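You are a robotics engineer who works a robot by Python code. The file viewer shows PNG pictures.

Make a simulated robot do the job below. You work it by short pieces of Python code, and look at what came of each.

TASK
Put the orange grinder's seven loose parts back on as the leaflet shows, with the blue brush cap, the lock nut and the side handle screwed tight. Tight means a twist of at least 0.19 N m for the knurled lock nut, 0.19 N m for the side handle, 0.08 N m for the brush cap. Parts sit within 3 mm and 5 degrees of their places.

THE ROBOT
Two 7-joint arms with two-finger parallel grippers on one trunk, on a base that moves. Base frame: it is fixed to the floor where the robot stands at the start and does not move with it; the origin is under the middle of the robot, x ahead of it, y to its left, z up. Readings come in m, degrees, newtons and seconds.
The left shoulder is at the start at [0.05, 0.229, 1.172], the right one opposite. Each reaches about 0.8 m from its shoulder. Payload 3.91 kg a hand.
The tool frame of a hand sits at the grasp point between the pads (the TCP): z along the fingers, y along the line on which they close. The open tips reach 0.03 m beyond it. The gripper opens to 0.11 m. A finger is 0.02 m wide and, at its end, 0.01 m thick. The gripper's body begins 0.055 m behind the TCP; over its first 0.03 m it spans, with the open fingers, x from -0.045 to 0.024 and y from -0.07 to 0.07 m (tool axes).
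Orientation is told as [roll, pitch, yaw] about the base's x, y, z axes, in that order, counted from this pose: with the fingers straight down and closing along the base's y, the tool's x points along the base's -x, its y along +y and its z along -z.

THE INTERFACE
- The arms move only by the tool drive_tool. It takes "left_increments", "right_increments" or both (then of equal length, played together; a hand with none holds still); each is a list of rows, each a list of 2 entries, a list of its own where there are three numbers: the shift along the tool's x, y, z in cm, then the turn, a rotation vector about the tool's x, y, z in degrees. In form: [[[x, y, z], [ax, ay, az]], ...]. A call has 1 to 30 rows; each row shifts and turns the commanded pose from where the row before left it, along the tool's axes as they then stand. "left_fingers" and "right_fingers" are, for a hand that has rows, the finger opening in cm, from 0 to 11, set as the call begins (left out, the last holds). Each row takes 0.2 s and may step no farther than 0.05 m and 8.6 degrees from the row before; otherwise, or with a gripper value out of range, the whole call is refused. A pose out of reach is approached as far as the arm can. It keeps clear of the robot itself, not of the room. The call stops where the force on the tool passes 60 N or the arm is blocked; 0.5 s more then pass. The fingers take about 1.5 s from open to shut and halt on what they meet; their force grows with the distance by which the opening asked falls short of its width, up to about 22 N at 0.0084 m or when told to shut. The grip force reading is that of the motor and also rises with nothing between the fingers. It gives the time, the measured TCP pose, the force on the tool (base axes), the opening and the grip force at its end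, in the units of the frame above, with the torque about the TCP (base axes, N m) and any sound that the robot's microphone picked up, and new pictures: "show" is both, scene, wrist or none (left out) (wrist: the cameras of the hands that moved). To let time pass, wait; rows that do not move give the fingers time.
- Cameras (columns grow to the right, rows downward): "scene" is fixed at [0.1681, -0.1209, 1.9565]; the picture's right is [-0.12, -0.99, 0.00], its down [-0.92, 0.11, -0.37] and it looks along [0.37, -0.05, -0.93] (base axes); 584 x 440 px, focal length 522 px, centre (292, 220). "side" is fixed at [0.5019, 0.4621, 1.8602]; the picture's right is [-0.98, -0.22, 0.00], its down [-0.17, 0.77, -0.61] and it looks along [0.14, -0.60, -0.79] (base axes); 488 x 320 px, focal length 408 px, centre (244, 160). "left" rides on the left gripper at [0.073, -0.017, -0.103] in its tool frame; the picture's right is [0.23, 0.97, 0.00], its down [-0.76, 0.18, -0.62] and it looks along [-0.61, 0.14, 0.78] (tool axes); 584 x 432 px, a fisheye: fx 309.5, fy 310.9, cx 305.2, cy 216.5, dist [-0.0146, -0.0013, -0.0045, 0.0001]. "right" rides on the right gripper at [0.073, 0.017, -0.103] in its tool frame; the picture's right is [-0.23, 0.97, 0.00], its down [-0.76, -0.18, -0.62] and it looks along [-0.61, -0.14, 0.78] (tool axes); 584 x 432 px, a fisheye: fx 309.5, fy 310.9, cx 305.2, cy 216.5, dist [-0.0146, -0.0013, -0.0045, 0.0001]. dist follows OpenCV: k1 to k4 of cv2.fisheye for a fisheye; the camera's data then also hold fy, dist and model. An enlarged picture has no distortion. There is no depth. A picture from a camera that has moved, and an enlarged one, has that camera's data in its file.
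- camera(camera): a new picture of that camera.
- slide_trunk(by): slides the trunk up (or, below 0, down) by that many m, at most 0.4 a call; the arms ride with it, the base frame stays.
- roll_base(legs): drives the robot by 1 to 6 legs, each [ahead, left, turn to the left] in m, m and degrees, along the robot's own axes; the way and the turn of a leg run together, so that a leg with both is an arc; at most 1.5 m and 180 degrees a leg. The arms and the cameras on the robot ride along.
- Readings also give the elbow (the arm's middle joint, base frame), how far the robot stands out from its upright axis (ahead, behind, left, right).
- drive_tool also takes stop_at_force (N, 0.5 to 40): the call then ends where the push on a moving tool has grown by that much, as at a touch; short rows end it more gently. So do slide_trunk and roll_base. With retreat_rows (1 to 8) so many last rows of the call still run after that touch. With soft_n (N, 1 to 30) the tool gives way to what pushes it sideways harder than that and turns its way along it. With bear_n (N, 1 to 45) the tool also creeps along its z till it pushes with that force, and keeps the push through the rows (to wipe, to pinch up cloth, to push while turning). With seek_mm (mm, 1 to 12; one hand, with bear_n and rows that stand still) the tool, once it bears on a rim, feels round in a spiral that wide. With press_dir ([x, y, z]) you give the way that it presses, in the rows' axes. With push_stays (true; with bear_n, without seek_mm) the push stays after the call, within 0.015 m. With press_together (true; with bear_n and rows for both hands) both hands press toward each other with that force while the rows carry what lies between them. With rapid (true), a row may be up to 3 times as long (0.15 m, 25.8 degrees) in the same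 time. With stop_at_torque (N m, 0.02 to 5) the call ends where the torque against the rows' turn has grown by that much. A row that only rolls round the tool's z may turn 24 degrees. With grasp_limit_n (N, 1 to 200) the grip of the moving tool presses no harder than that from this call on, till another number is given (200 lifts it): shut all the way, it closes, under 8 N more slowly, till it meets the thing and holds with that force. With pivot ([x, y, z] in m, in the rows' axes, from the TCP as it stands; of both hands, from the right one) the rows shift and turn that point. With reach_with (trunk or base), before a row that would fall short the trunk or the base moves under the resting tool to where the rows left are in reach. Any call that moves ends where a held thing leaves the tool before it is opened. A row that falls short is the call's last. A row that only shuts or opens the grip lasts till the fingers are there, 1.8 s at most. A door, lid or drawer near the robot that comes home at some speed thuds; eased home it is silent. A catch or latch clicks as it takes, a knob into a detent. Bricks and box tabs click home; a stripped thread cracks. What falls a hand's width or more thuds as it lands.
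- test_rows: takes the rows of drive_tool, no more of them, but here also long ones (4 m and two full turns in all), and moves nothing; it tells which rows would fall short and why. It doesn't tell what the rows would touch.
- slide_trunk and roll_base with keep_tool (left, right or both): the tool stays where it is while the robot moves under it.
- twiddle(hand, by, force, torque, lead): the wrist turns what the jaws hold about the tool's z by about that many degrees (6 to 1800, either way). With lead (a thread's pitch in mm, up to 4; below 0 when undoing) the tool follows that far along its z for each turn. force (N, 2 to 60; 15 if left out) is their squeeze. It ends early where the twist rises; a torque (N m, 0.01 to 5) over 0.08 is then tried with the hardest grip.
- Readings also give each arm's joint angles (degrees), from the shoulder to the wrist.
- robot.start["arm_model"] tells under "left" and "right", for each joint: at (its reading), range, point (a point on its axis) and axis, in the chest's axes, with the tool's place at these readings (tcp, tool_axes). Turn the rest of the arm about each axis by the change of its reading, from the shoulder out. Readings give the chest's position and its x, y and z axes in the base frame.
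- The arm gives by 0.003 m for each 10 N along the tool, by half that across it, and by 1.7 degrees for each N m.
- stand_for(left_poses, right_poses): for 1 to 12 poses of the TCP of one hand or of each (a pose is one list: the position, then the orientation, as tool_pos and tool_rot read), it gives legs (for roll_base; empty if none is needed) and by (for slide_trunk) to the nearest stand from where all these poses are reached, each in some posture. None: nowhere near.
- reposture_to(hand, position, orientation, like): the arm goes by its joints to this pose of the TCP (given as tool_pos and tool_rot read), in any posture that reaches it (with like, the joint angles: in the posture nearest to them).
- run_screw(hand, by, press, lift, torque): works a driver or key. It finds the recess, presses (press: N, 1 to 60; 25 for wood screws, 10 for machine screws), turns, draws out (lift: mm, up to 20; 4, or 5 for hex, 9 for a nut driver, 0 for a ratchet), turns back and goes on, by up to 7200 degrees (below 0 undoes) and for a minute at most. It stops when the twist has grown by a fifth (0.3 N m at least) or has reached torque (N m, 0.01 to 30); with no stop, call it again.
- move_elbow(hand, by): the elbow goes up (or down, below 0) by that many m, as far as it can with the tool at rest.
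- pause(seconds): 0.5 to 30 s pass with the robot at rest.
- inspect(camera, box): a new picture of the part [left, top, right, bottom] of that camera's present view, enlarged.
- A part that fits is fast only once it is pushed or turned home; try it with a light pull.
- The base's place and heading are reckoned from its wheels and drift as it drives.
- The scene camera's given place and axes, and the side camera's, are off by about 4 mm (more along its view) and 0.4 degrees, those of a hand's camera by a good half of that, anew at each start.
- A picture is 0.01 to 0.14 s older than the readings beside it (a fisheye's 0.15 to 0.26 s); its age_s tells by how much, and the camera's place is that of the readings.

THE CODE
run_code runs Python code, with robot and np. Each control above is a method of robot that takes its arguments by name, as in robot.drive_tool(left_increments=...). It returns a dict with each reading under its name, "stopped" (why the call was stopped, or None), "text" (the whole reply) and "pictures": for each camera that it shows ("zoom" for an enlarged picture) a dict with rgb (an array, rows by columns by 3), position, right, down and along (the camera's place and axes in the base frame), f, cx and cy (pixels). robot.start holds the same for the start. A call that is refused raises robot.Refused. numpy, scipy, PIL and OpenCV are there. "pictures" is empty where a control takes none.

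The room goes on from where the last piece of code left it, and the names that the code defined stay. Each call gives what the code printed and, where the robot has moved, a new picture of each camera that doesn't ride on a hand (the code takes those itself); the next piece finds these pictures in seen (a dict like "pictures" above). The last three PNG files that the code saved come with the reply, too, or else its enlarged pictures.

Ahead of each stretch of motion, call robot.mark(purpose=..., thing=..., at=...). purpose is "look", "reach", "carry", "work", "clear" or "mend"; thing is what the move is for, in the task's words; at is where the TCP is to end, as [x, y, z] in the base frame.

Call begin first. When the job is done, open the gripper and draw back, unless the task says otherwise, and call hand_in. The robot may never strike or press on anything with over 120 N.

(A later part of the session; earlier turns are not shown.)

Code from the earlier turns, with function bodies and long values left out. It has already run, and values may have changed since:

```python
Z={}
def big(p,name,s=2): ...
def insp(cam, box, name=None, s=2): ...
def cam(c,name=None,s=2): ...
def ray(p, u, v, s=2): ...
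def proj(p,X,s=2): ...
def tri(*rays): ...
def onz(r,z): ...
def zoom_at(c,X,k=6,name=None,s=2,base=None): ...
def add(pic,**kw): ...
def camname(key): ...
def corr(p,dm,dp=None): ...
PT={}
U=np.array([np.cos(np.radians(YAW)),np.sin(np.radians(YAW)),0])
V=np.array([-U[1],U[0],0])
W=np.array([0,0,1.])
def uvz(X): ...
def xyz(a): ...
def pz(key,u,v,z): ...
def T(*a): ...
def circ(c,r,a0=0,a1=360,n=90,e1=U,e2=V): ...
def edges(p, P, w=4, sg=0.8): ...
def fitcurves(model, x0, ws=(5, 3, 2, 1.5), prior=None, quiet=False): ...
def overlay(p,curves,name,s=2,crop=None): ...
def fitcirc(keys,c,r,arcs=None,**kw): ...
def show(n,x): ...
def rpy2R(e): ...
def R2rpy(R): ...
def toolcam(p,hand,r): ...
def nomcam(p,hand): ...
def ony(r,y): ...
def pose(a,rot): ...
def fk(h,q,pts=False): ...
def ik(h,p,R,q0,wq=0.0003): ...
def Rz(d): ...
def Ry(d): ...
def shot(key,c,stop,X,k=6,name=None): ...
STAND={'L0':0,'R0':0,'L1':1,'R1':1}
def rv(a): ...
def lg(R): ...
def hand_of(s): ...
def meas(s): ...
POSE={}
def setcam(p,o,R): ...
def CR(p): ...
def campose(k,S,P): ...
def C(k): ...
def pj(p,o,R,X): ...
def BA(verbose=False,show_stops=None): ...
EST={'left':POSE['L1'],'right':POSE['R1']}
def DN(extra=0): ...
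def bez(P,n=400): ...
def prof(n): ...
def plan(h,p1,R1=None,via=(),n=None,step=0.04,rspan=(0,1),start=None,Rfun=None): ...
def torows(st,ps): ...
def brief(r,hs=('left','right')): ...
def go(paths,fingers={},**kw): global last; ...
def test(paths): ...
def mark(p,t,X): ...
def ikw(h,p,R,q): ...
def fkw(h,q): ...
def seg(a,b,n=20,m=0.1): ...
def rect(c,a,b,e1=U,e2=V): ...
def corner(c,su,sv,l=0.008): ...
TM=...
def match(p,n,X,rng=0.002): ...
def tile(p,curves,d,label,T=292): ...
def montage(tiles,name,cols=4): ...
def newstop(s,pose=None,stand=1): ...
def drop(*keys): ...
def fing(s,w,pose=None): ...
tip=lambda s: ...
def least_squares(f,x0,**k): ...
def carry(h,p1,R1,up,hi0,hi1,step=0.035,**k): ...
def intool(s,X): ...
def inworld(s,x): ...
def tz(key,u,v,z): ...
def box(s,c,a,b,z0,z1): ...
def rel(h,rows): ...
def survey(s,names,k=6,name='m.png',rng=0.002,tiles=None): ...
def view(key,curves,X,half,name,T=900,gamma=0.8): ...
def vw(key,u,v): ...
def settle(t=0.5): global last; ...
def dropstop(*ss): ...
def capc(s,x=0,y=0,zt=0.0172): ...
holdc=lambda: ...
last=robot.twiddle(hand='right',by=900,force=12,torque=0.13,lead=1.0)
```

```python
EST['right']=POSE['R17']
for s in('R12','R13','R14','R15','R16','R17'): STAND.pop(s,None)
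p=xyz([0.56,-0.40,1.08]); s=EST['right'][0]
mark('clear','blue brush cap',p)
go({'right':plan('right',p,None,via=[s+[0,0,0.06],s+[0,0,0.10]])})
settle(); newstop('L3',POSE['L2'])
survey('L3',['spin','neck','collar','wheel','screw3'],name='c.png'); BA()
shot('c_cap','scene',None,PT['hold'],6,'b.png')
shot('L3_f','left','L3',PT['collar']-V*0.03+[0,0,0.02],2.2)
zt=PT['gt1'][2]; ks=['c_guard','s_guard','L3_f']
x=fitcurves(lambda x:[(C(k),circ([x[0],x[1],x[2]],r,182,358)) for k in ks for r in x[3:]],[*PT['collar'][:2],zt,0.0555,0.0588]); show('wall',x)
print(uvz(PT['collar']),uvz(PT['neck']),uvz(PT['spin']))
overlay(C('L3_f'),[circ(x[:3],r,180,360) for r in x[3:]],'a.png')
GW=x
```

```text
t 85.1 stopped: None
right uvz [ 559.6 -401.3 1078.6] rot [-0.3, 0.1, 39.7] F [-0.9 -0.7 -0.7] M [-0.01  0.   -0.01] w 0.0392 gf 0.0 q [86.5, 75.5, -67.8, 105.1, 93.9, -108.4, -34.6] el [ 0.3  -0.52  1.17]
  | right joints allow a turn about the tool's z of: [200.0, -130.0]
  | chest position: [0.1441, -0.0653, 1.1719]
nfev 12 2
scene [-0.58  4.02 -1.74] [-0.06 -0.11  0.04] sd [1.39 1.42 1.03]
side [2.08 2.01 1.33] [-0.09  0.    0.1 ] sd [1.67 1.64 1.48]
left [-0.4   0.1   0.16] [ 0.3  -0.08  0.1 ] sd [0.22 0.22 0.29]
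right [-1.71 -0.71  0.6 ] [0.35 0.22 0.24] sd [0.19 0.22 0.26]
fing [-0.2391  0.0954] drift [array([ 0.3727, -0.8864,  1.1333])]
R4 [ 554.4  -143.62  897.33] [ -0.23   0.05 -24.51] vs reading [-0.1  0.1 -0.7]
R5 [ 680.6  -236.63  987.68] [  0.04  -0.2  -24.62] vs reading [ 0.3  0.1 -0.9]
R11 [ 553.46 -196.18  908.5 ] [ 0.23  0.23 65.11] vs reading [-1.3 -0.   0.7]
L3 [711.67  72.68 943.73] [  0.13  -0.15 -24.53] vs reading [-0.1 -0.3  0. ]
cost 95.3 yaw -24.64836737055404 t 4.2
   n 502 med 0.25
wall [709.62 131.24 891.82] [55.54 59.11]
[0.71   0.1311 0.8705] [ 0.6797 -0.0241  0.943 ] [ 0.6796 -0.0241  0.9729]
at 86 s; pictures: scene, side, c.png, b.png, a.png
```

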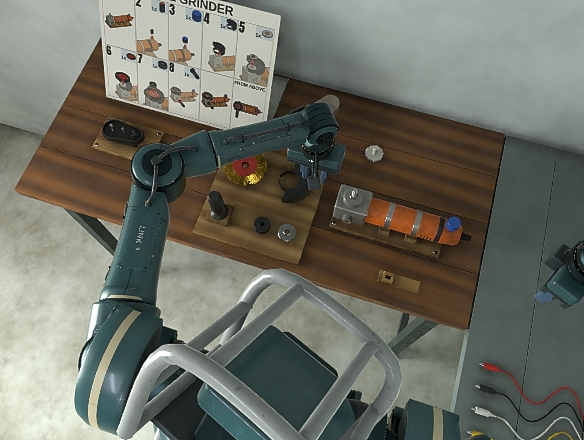

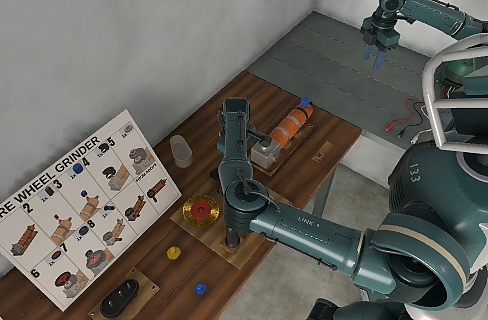

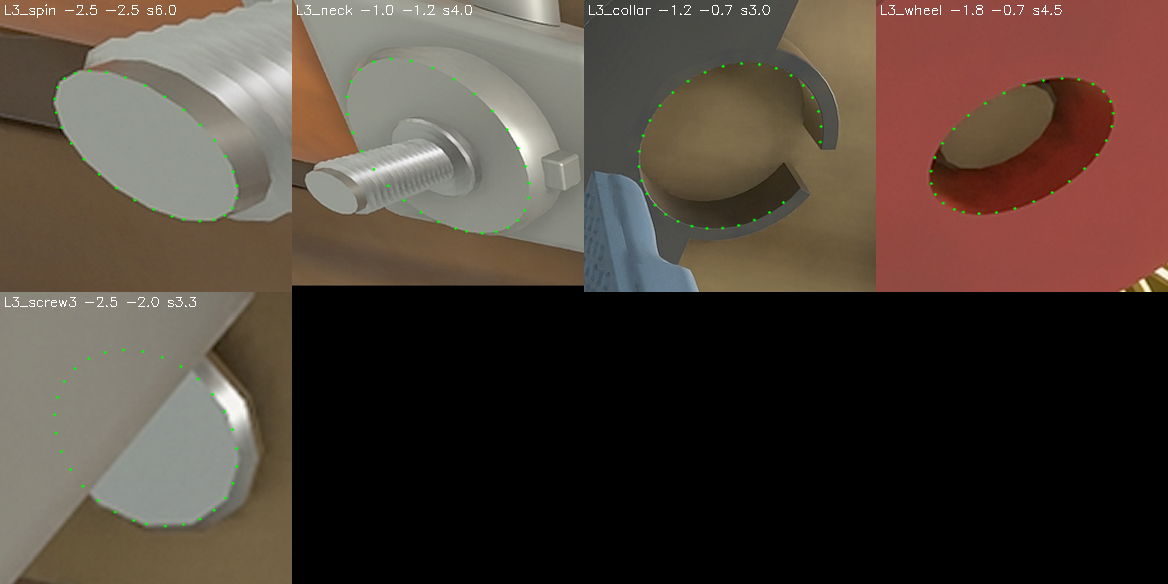

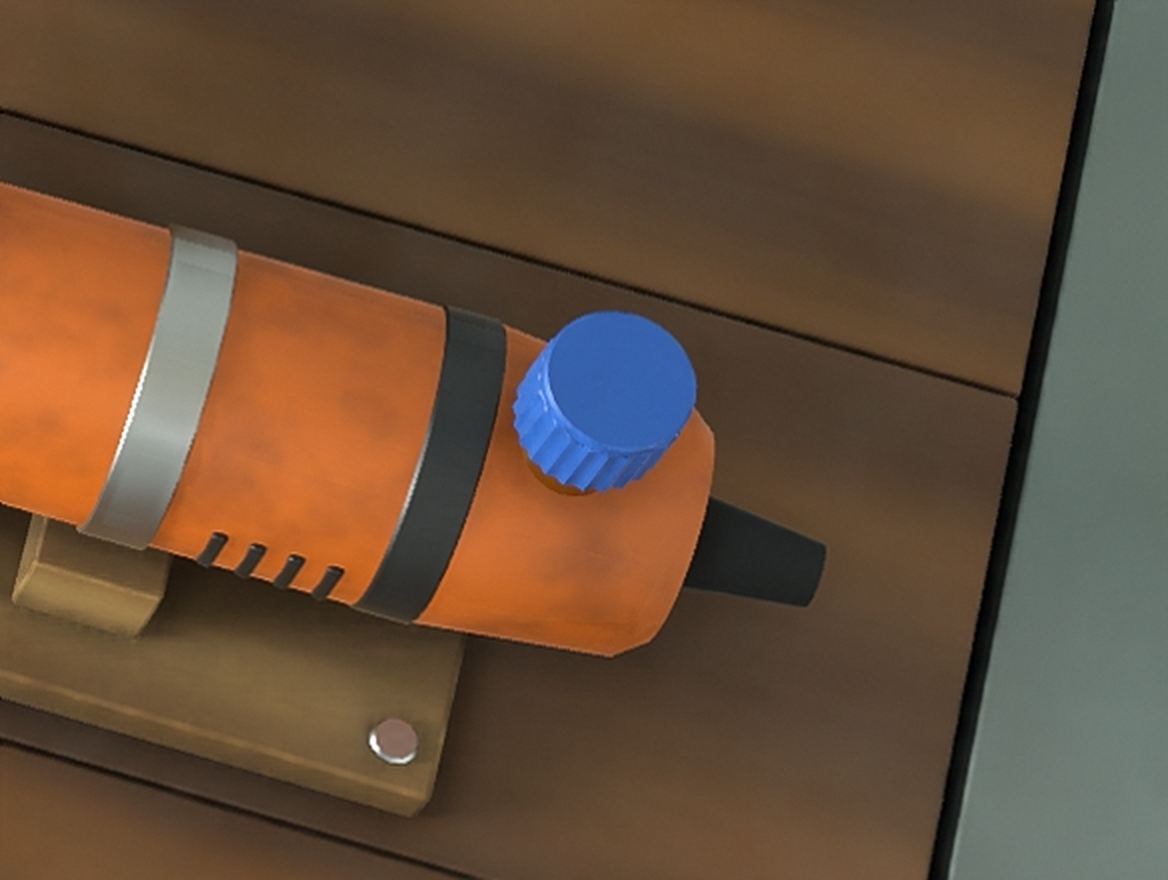

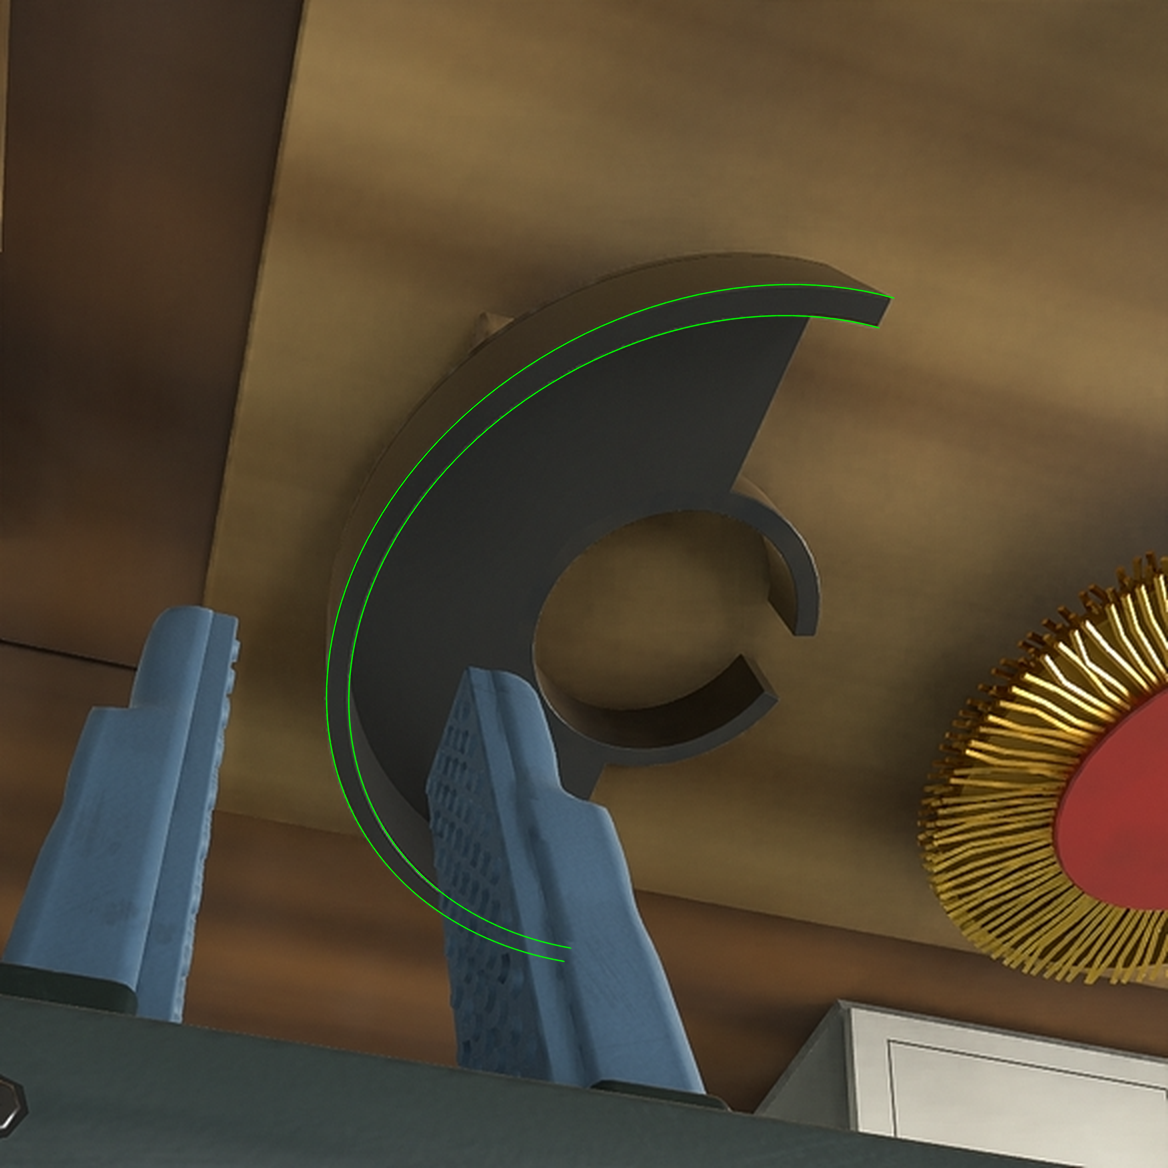

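```python
EST['left']=POSE['L3']
GC=(GW[:3]+PT['collar'])/2; GC[2]=PT['collar'][2]
p=GC-V*0.0569+[0,0,0.033]
mark('reach','guard',p)
go({'left':plan('left',p,DN(),n=6)},{'left':1.4})
go({'left':rel('left',[(0,0,0)])},{'left':0}); settle()
newstop('L4',EST['left'])
survey('L4',['spin','neck','wheel'],name='c.png')
shot('L4_f','left','L4',PT['collar']-V*0.02+[0,0,0.01],2.0)
def guardc(c,R=None):
    R=np.eye(3) if R is None else R; e1,e2,e3=R@U,R@V,R@W
    return [circ(c+e3*0.0213,r,180,360,e1=e1,e2=e2) for r in(.0555,.0591)]+[circ(c,.02255,105,435,e1=e1,e2=e2),circ(c,.0261,0,75,30,e1=e1,e2=e2),circ(c,.0261,105,180,30,e1=e1,e2=e2)]
overlay(C('L4_f'),guardc(GC),'a.png')
```

```text
t 87.1 stopped: None
left uvz [711.7  75.  901.5] rot [0.1, -0.2, -24.4] F [ 0.7 -0.2  0.7] M [-0.01 -0.02  0.01] w 0.0137 gf 0.2 q [86.4, 15.7, -99.3, 67.2, 90.5, -79.1, 52.0] el [0.51 0.29 1.15]
  | left joints allow a turn about the tool's z of: [220.0, -120.0]
  | chest position: [0.1442, -0.0653, 1.1719]
t 88.1 stopped: None
left uvz [711.6  75.  901.5] rot [0.1, -0.2, -24.4] F [ 0.1 -0.2  0.1] M [0.   0.   0.01] w 0.0041 gf 22.0 q [86.4, 15.8, -99.3, 67.2, 90.6, -79.1, 52.1] el [0.51 0.29 1.15]
  | left joints allow a turn about the tool's z of: [220.0, -120.0]
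  | chest position: [0.1442, -0.0653, 1.1719]
at 89 s; pictures: scene, side, c.png, a.png
```

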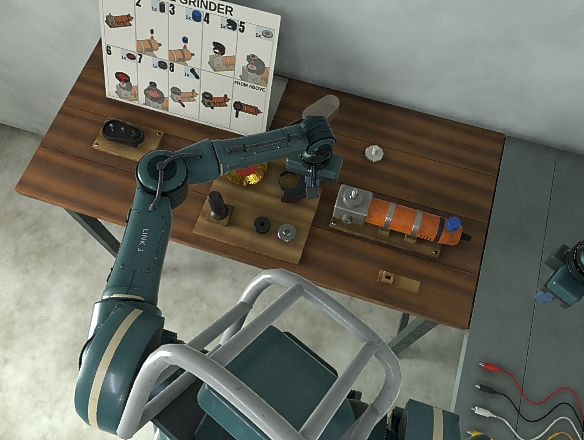

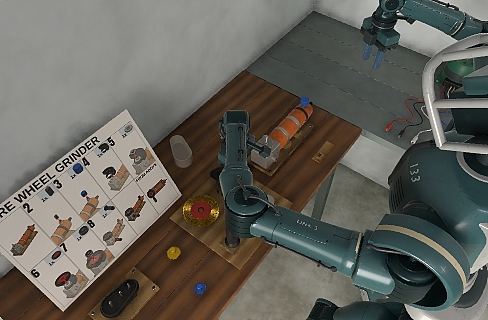

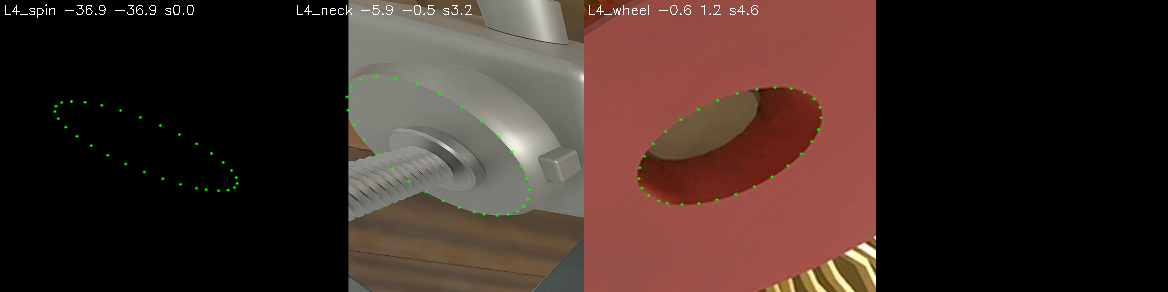

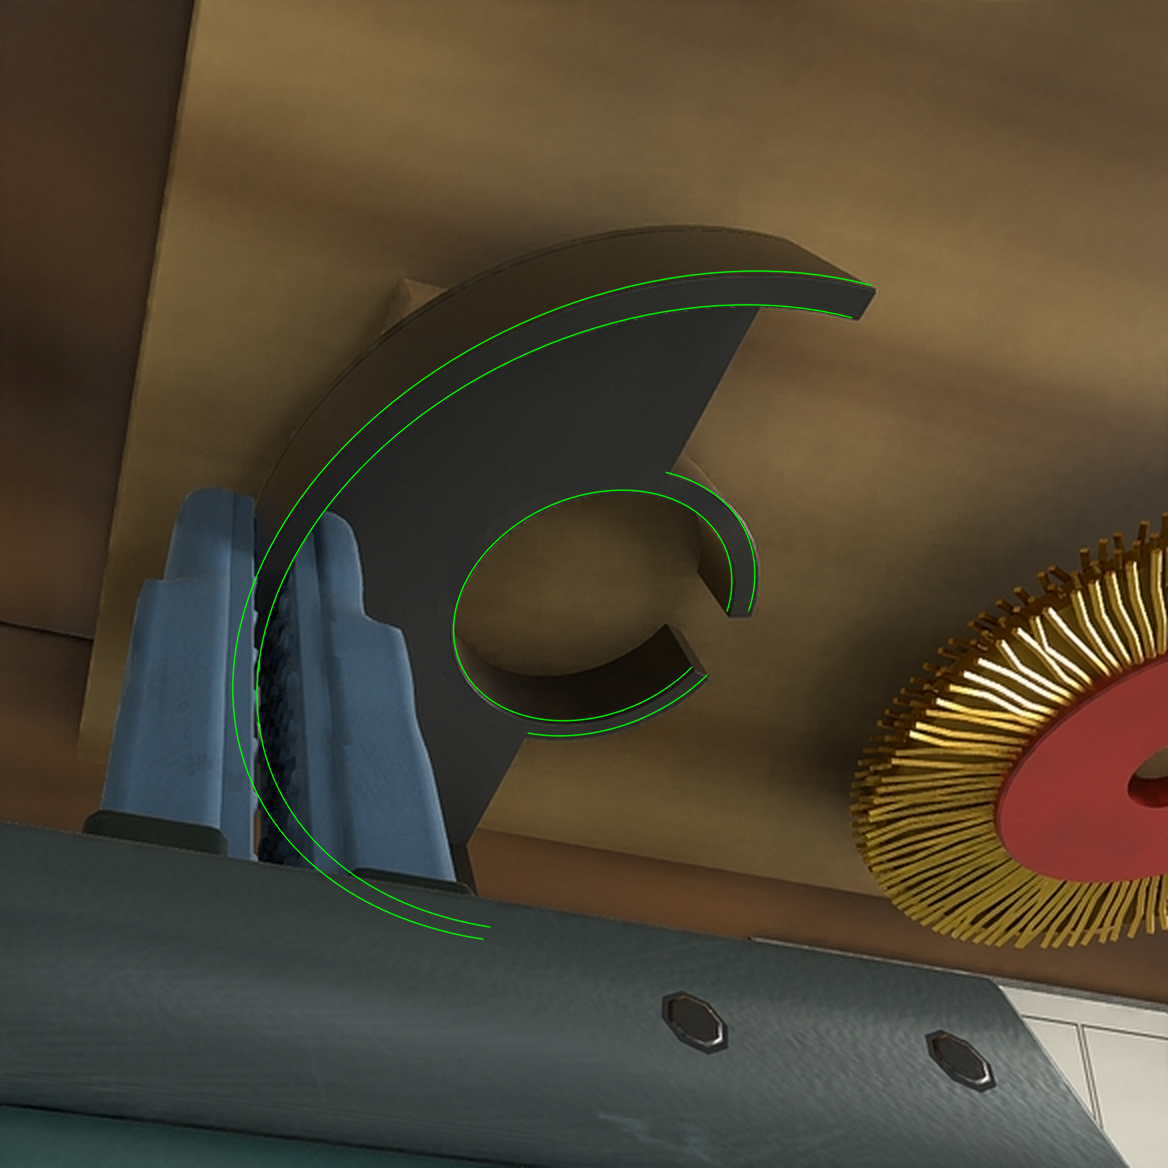

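```python
N=PT['neck']; off=EST['left'][0]-GC
p=N+[0,0,0.0145+0.004]+off
ps=carry('left',p,DN(),0.016,0.20,0.11,step=0.03)
cl=[uvz(q[0]-off-[0,0,0.0145]-PT['spin'])*1000 for q in ps]; print([c.round(0).tolist() for c in cl])
ok=all(c[2]>10 or np.hypot(c[0],c[1])>115 or np.hypot(c[0],c[1])<9 for c in cl); print(ok)
test({'left':ps})
if ok:
    mark('carry','guard',N+off)
    go({'left':ps}); settle(); brief(last,('left',))
    newstop('L5'); big(Z['L5'],'b.png')
    survey('L5',['spin','wheel','screw1','nut','flange'],name='c.png')
    shot('L5_f','left','L5',N+[0,0,0.015],3.0,'a.png')
```

```text
[[30.0, 155.0, -115.0], [30.0, 155.0, -110.0], [30.0, 155.0, -101.0], [30.0, 155.0, -95.0], [30.0, 155.0, -79.0], [30.0, 154.0, -54.0], [29.0, 150.0, -25.0], [28.0, 142.0, 3.0], [25.0, 127.0, 29.0], [21.0, 105.0, 48.0], [15.0, 78.0, 58.0], [10.0, 50.0, 56.0], [5.0, 24.0, 44.0], [1.0, 7.0, 20.0], [0.0, 1.0, -4.0], [0.0, 0.0, -20.0], [0.0, 0.0, -26.0]]
True
every row is in reach
t 92.3 stopped: None
left uvz [679.9 -80.9 993.4] rot [0.1, -0.2, -24.4] F [-0.1  0.2 -1.9] M [-0.05 -0.03 -0.02] w 0.0038 gf 22.1 q [93.9, -7.3, -94.7, 53.0, 96.0, -88.2, 60.3] el [0.51 0.17 1.19]
  | left joints allow a turn about the tool's z of: [230.0, -110.0]
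  | chest position: [0.1443, -0.0653, 1.1721]
t 92.8 stopped: None
left uvz [679.8 -80.9 993.8] rot [0.1, -0.2, -24.4] F [ 0.4  0.1 -1.5] M [-0.05 -0.    0.  ] w 0.0038 gf 21.9 q [93.9, -7.3, -94.7, 53.0, 96.1, -88.2, 60.4] el [0.51 0.17 1.19]
  | chest position: [0.1443, -0.0654, 1.1721]
at 93 s; pictures: scene, side, b.png, c.png, a.png
```

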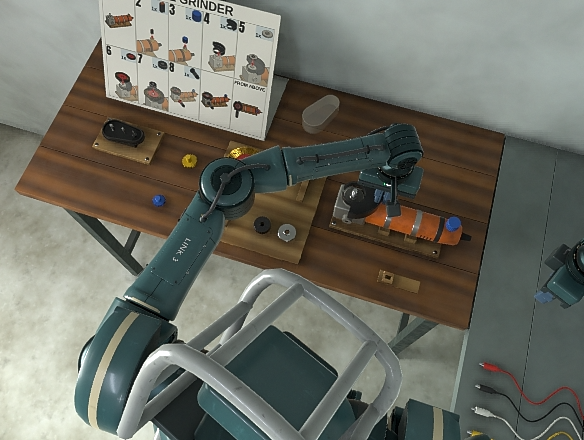

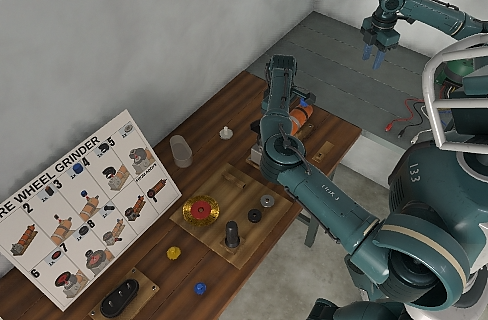

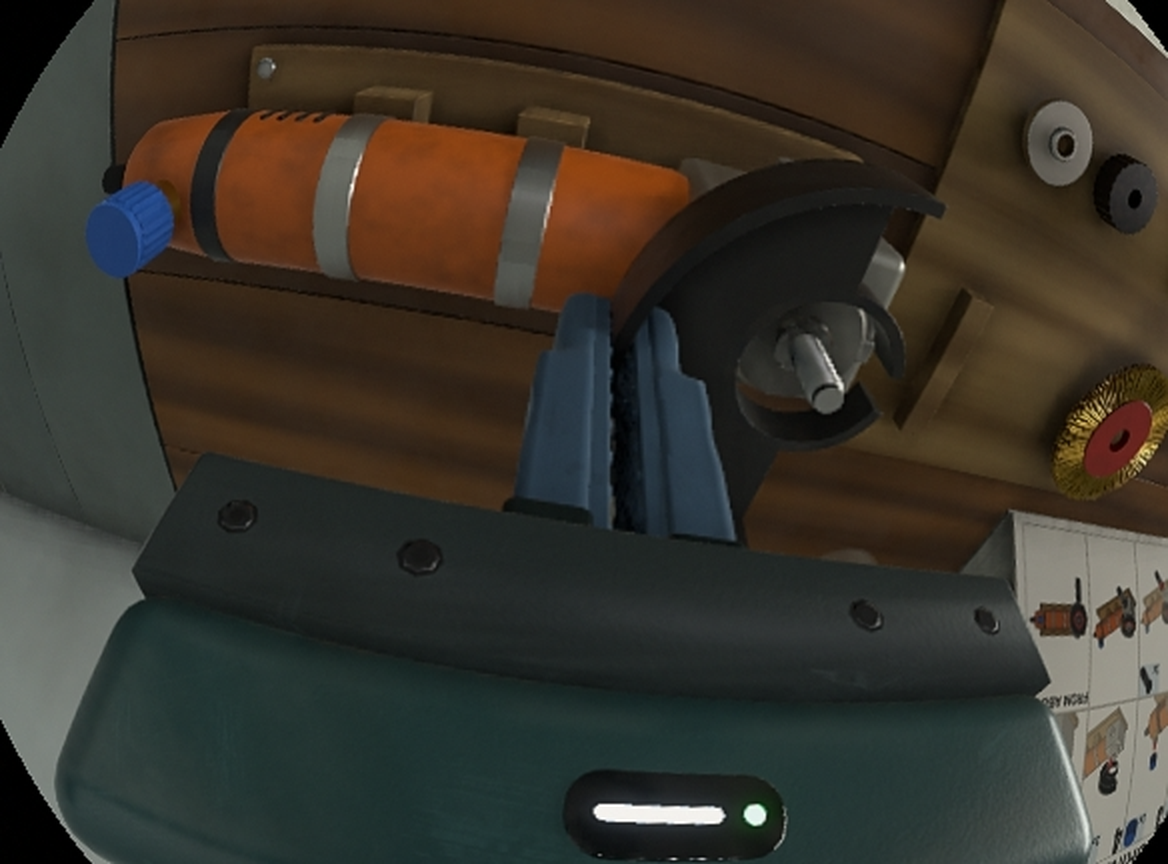

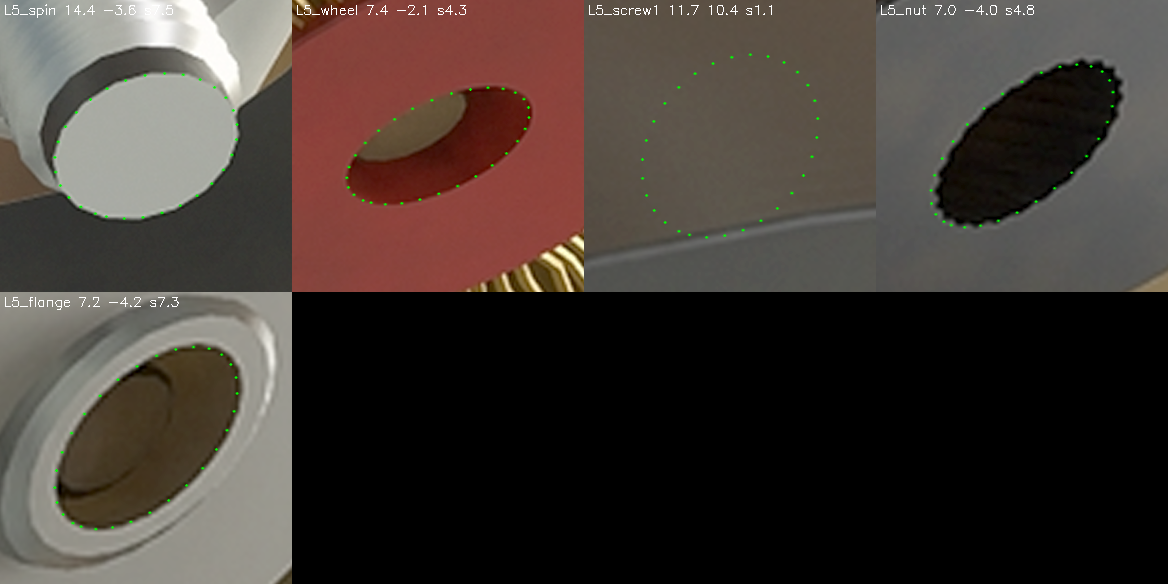

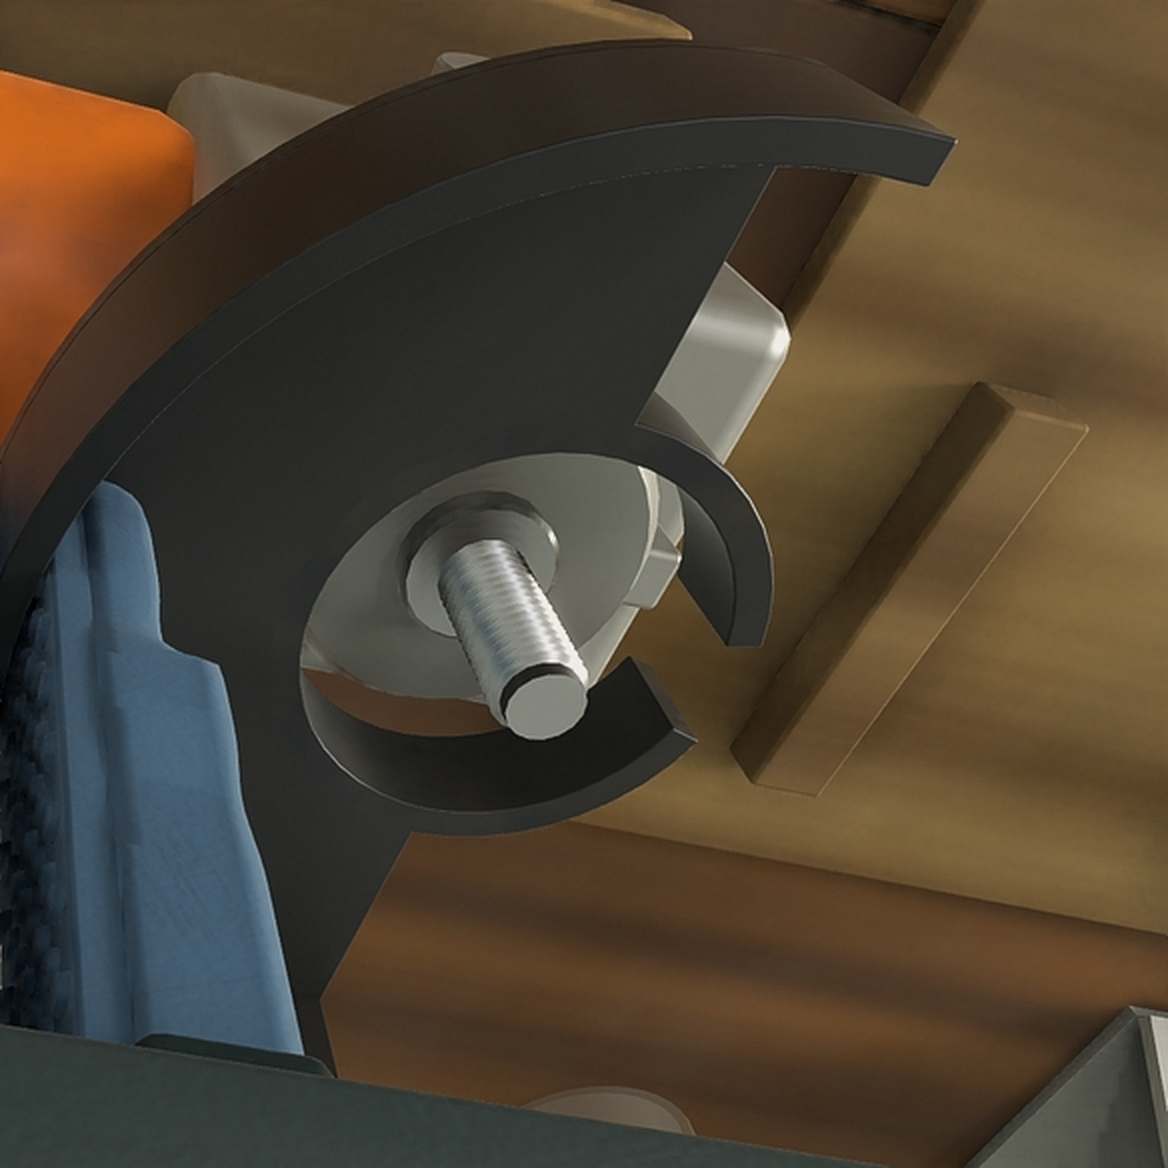

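```python
dropstop('L2','L4','R3')
survey('L5',['screw2'],name='c.png'); BA()
shot('c_L5','scene',None,N+[0,0,0.02])
def guardfull(c,R):
    e1,e2,e3=R@U,R@V,R@W
    return guardc(c,R)+[seg(c+e1*s*0.027,c+e1*s*0.054) for s in(1,-1)]
c0=POSE['L5'][0]-off
x=fitcurves(lambda x:[(p,P) for p in (C('L5_f'),C('c_L5')) for P in guardfull(x[:3],rv(x[3:]*20))],[*c0,0,0,0],ws=(7,5,3,2,1.5))
print('guard',uvz(x[:3]-N)*1000,np.degrees(uvz(x[3:]*20)))
overlay(C('L5_f'),guardfull(x[:3],rv(x[3:]*20))+TM['neck'](PT['neck']),'a.png')
overlay(C('c_L5'),guardfull(x[:3],rv(x[3:]*20)),'b.png')
XG=x
```

```text
nfev 13 2
scene [-0.9   4.02 -1.03] [-0.06 -0.09  0.05] sd [1.38 1.43 1.18]
side [1.9  2.2  2.01] [-0.08  0.02  0.11] sd [1.68 1.64 1.58]
left [-0.34  0.09  0.49] [ 0.3  -0.11  0.11] sd [0.22 0.23 0.39]
right [-1.67 -0.68  0.92] [0.37 0.21 0.23] sd [0.22 0.23 0.34]
fing [-0.2395 -0.046 ] drift [array([ 0.3304, -1.0771,  1.4758])]
R5 [ 680.34 -236.53  987.79] [  0.04  -0.19 -24.64] vs reading [ 0.   0.2 -0.8]
R11 [ 553.39 -196.14  908.63] [ 0.22  0.23 65.09] vs reading [-1.4  0.   0.8]
L3 [711.46  72.57 943.84] [  0.1   -0.17 -24.53] vs reading [-0.3 -0.4  0.1]
L5 [679.71 -80.92 993.68] [  0.06  -0.15 -24.52] vs reading [-0.1  0.  -0.1]
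cost 88.3 yaw -24.66896947966707 t 3.7
   n 556 med 0.48
guard [ 0.2183  0.0908 18.4075] [ 0.2092 -0.0838 -0.6698]
at 93 s; pictures: c.png, a.png, b.png
```

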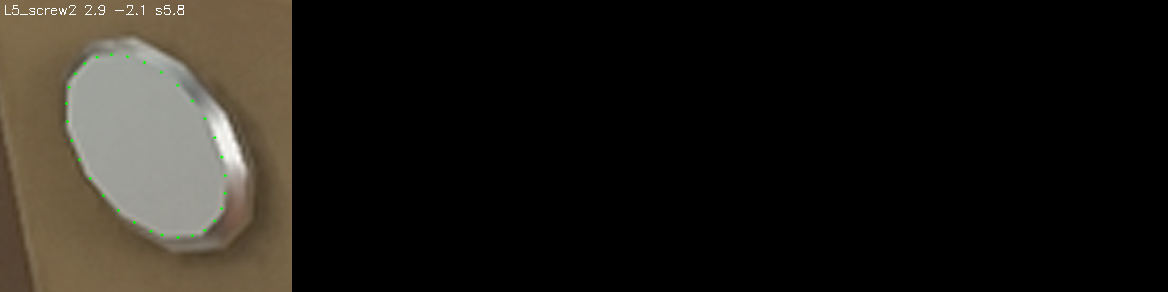

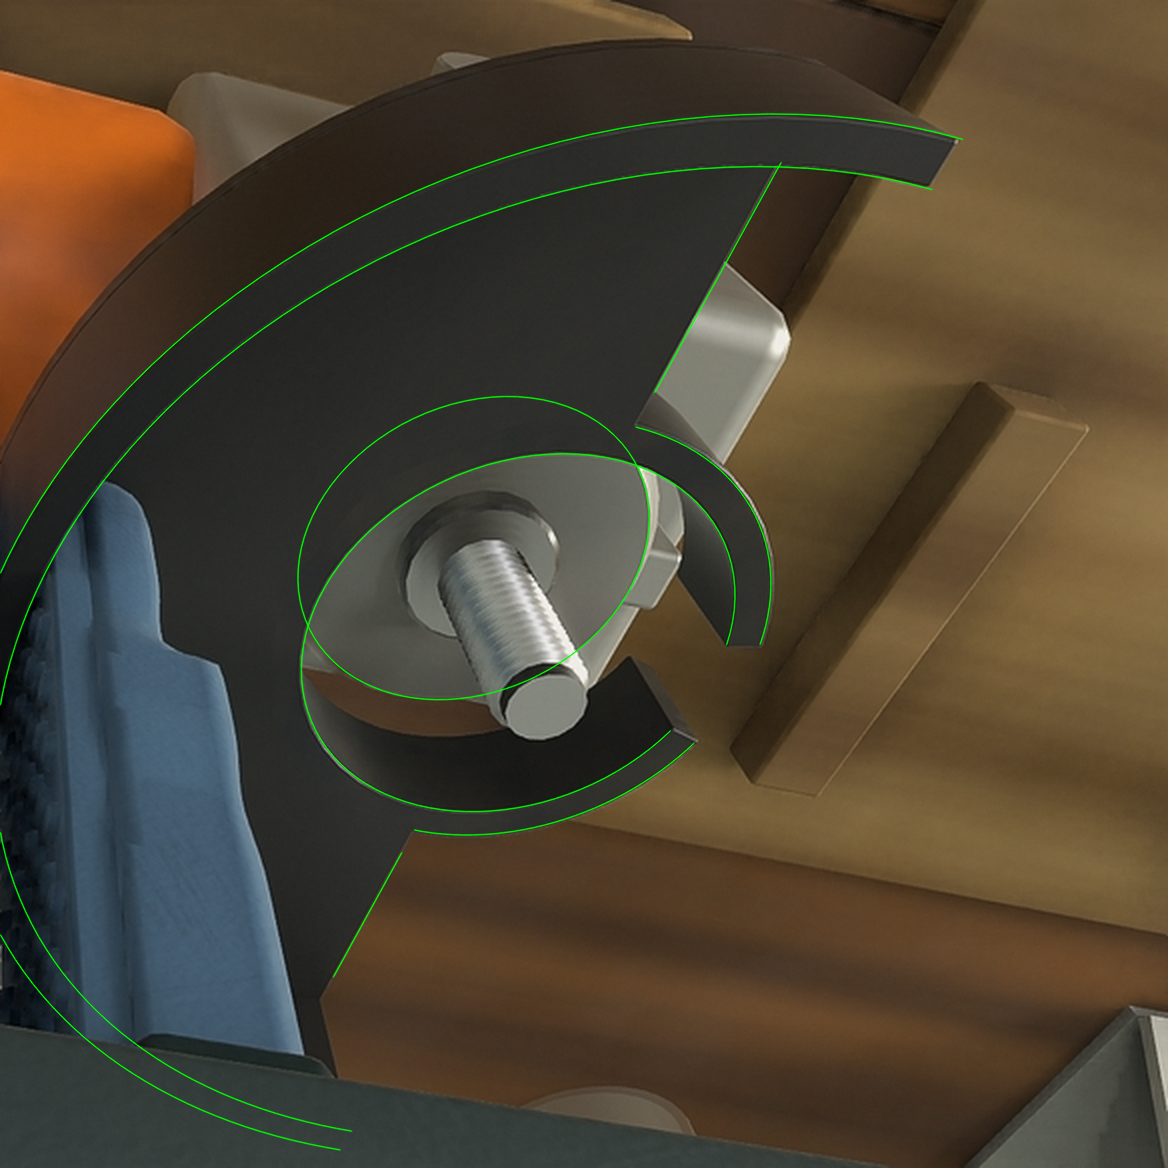

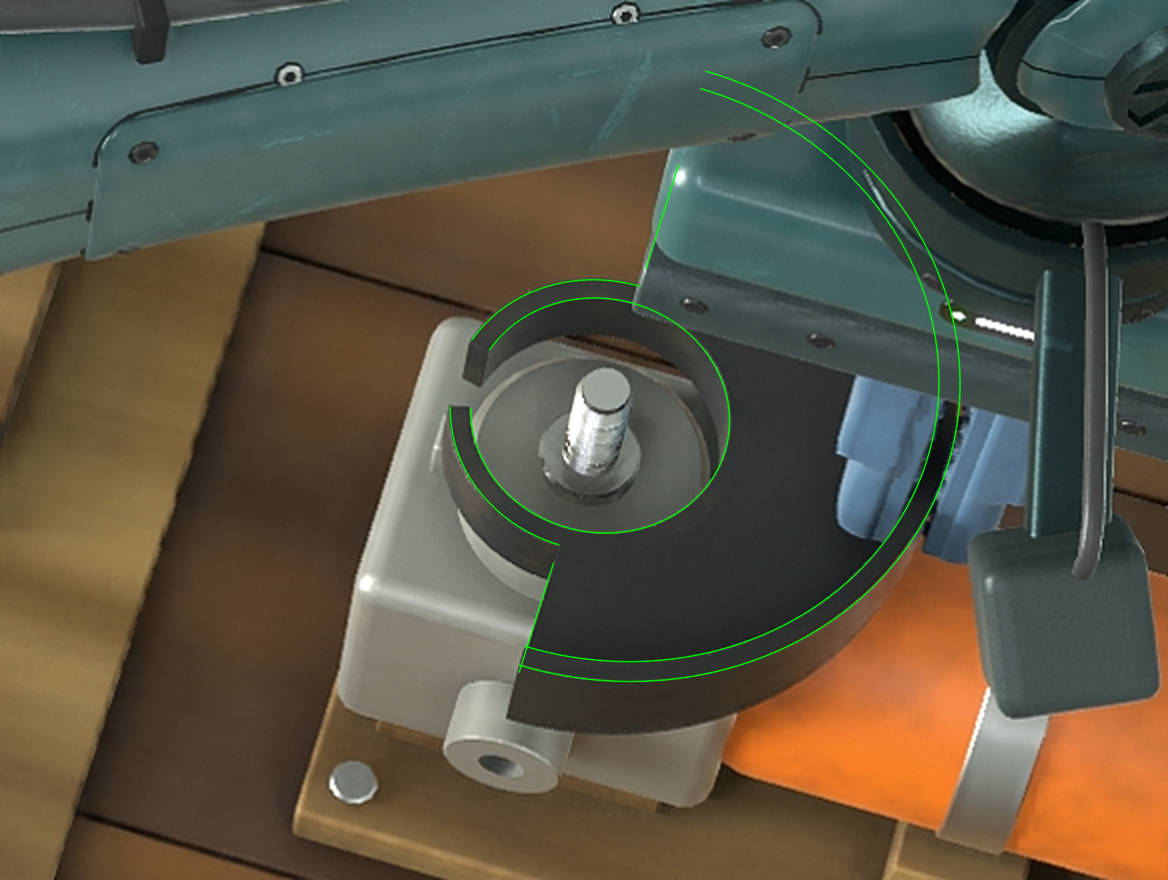

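```python
N=PT['neck']; EST['left']=POSE['L5']; t,R=POSE['L5']; Rc=Rz(0.5)
offg=Rc@(t-XG[:3])
ps=[(N+[0,0,z/1000]+offg,Rc@R) for z in(16.5,13.5,10.5,7.5,5,3,1.5,0.5,-0.5,-1.5,-2.5,-3.5,-4.5)]
mark('work','guard',N+offg)
go({'left':ps},stop_at_force=6); settle(); brief(last,('left',))
newstop('L6'); survey('L6',['spin','wheel','screw2','nut','flange'],name='c.png'); BA()
shot('L6_f','left','L6',N+[0,0,0.005],3.0); shot('c_L6','scene',None,N+[0,0,0.01])
x=fitcurves(lambda x:[(p,P) for p in (C('L6_f'),C('c_L6')) for P in guardfull(x[:3],rv(x[3:]*20))],[*(POSE['L6'][0]-offg),0,0,0],ws=(7,5,3,2,1.5))
print('guard',uvz(x[:3]-PT['neck'])*1000,np.degrees(uvz(x[3:]*20)))
overlay(C('L6_f'),guardfull(x[:3],rv(x[3:]*20)),'a.png'); big(Z['c_L6'],'b.png')
```

```text
t 96.2 stopped: stopped in row 13 (left hand): the force on the tool changed by as much as was asked; the commanded pose now lies on the row's line, as far along as the tool got
left uvz [679.4 -81.2 974.7] rot [0.1, -0.3, -24.0] F [-0.5  0.4  1.4] M [ 0.03 -0.03 -0.02] w 0.0038 gf 22.1 q [92.0, -7.4, -95.9, 52.9, 95.1, -86.3, 60.9] el [0.52 0.17 1.18]
  | left joints allow a turn about the tool's z of: [230.0, -110.0]
  | chest position: [0.1434, -0.0663, 1.173]
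  | stopped in row 13 (left hand): the force on the tool changed by as much as was asked; the commanded pose now lies on the row's line, as far along as the tool got
t 96.7 stopped: None
left uvz [679.5 -81.2 974.7] rot [0.1, -0.3, -24.0] F [0.1 0.4 1.2] M [0.01 0.   0.02] w 0.0038 gf 21.8 q [92.0, -7.4, -95.9, 52.9, 95.1, -86.3, 60.9] el [0.52 0.17 1.18]
  | chest position: [0.1434, -0.0663, 1.173]
nfev 9 2
scene [-0.83  4.03 -1.05] [-0.06 -0.1   0.05] sd [1.37 1.43 1.18]
side [1.88 2.19 1.95] [-0.09  0.02  0.1 ] sd [1.68 1.63 1.57]
left [-0.33  0.12  0.47] [ 0.31 -0.11  0.1 ] sd [0.22 0.22 0.38]
right [-1.66 -0.67  0.92] [0.38 0.21 0.23] sd [0.22 0.23 0.33]
fing [-0.2383 -0.0401] drift [array([ 0.3431, -1.021 ,  1.4199])]
R11 [ 553.38 -196.15  908.57] [ 0.23  0.23 65.09] vs reading [-1.4  0.   0.8]
L3 [711.48  72.57 943.73] [  0.11  -0.17 -24.54] vs reading [-0.3 -0.4  0. ]
L5 [679.73 -80.94 993.56] [  0.07  -0.15 -24.52] vs reading [-0.1  0.  -0.2]
L6 [679.49 -81.56 974.63] [  0.05  -0.23 -24.03] vs reading [ 0.  -0.4 -0.1]
res r1_brush cap [2.5 1.3]
cost 91.2 yaw -24.668796443594672 t 2.8
   n 504 med 0.26
guard [-0.2679 -0.3659 -0.3431] [ 0.599  -0.1431  0.2077]
at 97 s; pictures: scene, side, c.png, a.png, b.png
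```

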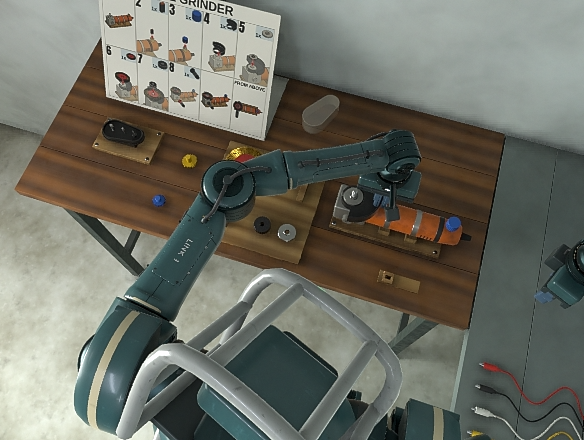

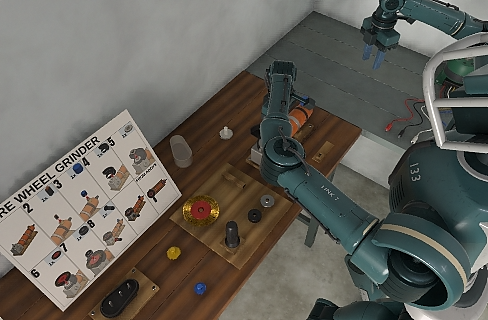

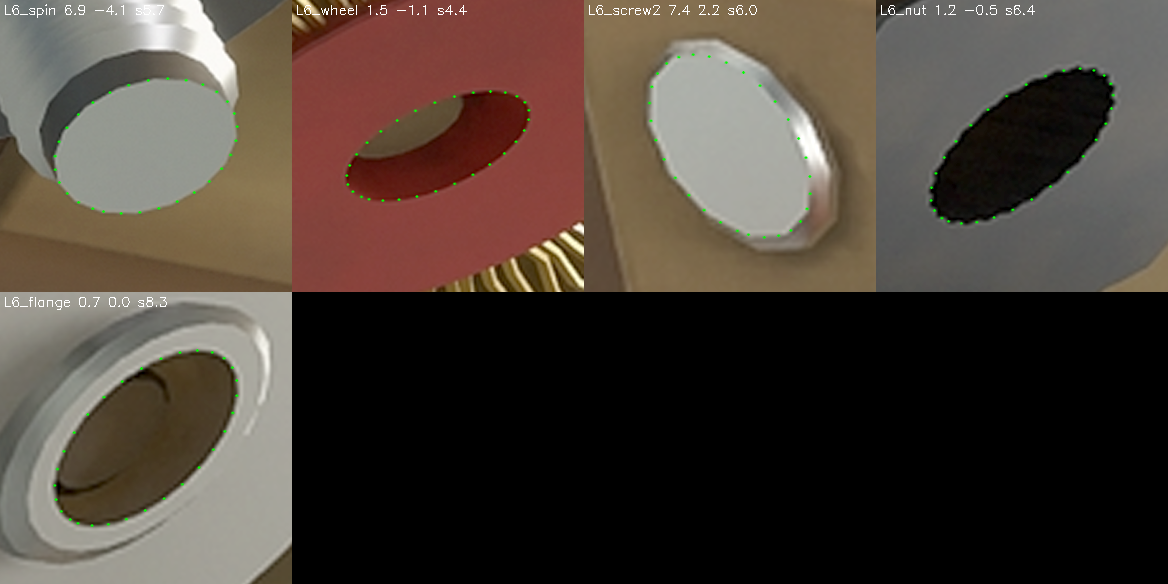

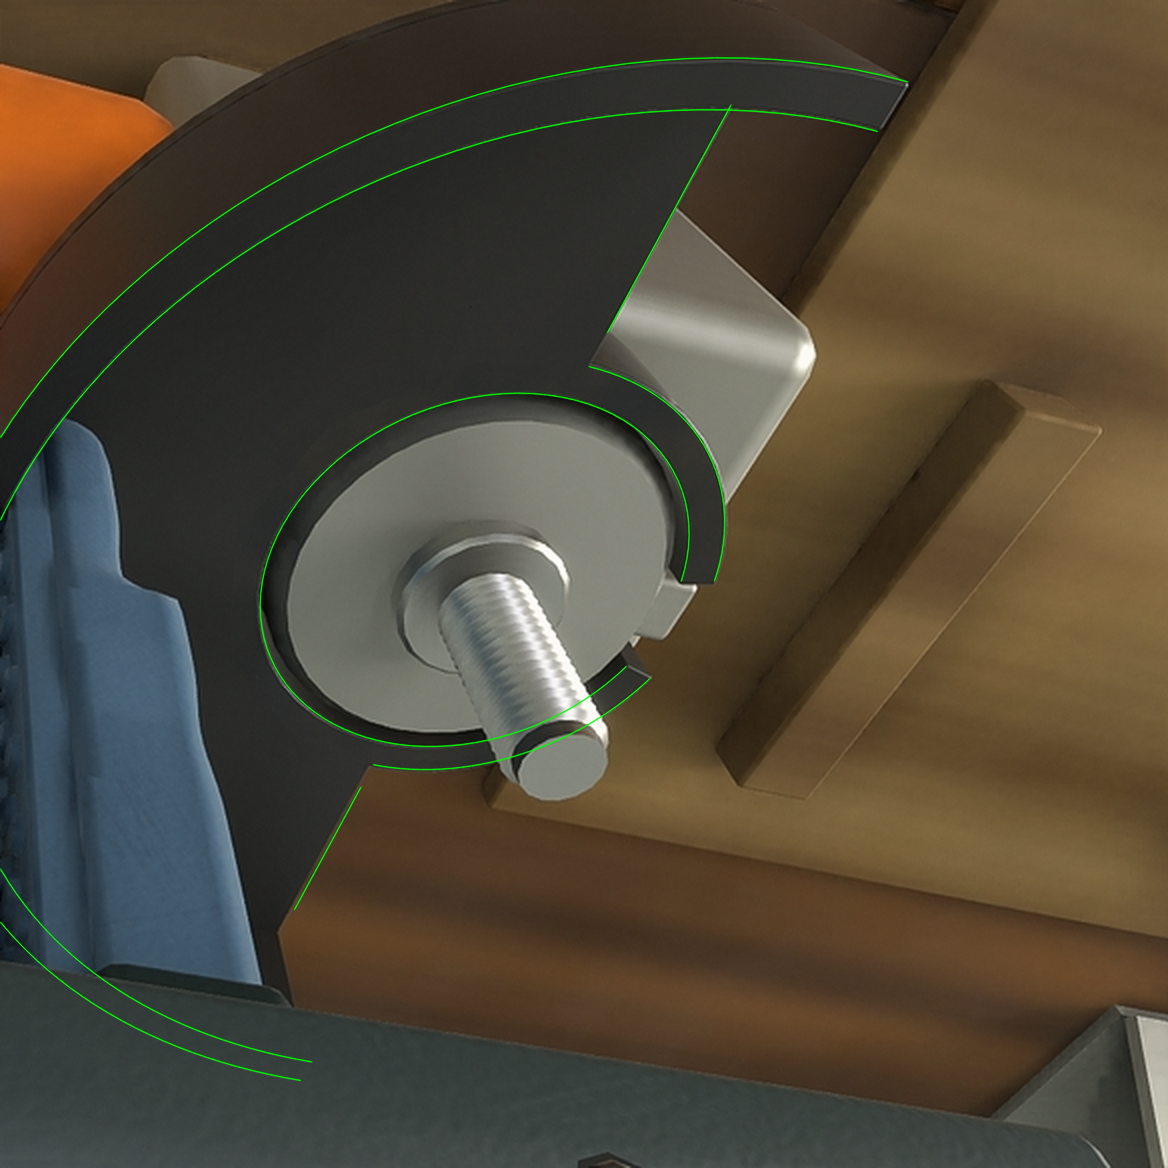

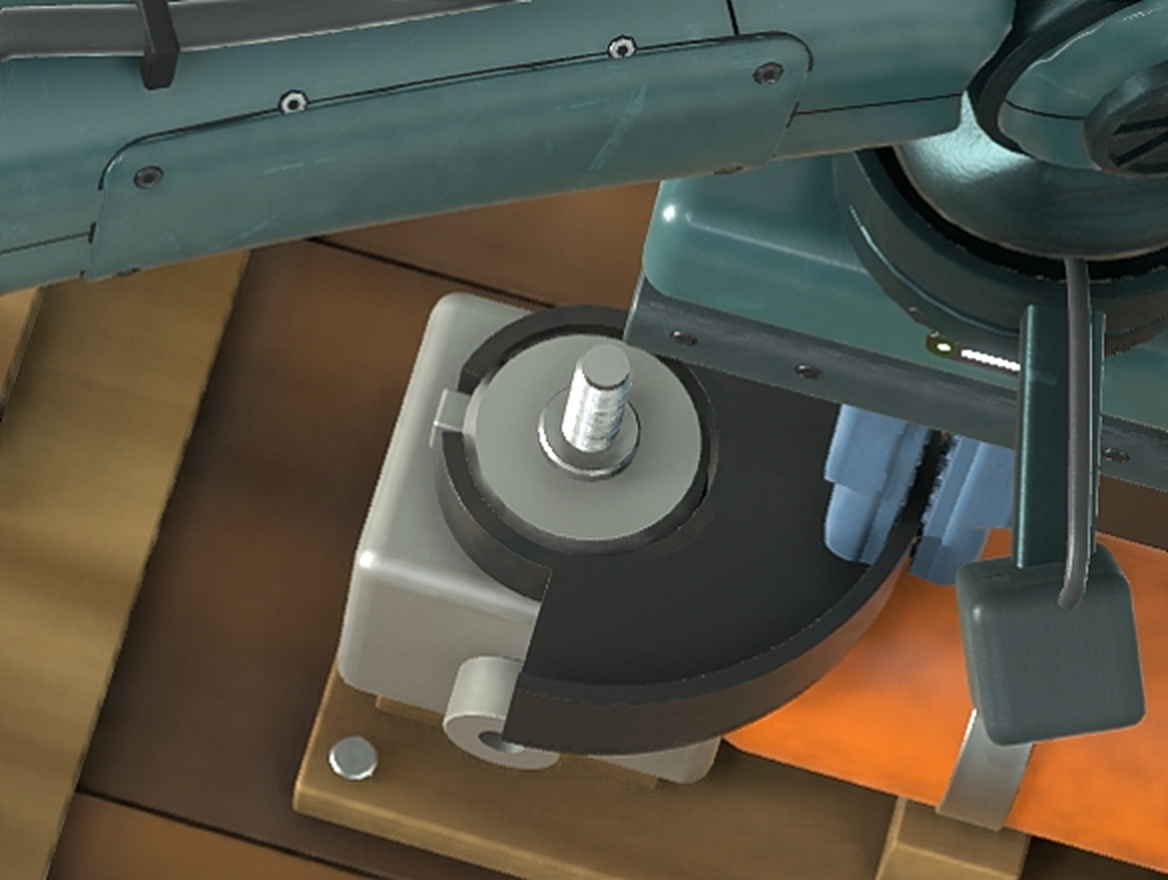

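```python
N=PT['neck']
x=fitcurves(lambda x:[(C(k),circ([N[0],N[1],x[0]],x[1],*a)) for k,a in(('c_head',(120,250)),('s_h',(105,195)),('l0_head',(110,220)),('l1_head',(115,245)),('L3_neck',(105,190)))],[N[2]-0.0145,0.022])
print('neck base below top',(N[2]-x[0])*1000,'radius',x[1]*1000,'collar height',(PT['collar'][2]-PT['b2'][2])*1000)
view('L3_neck',[circ([N[0],N[1],x[0]],x[1])],N,0.04,'a.png')
ks=['c_nut','s_nut','l1_nut','l0_nut']
F=fitcirc(ks[:3],PT['flange']-[0,0,.003],0.0195); show('flange top',F); print(uvz(PT['flange']))
t=[view(k,[circ(F[:3],F[3]),circ(F[:3]-[0,0,.005],0.02)],F[:3],0.025,None,450) for k in ks[:3]]
shot('L6_fl','left','L6',F[:3],6); t.append(view('L6_fl',[circ(F[:3],F[3]),circ(F[:3]-[0,0,.005],0.02)],F[:3],0.03,None,450))
montage(t,'b.png',2)
```

```text
n 427 med 0.25
neck base below top 14.688086055899108 radius 22.138407306956974 collar height 15.635532457057622
   n 270 med 0.25
flange top [584.53  95.97 868.36] [19.93]
[0.5846 0.0959 0.8719]
at 97 s; pictures: a.png, b.png
```

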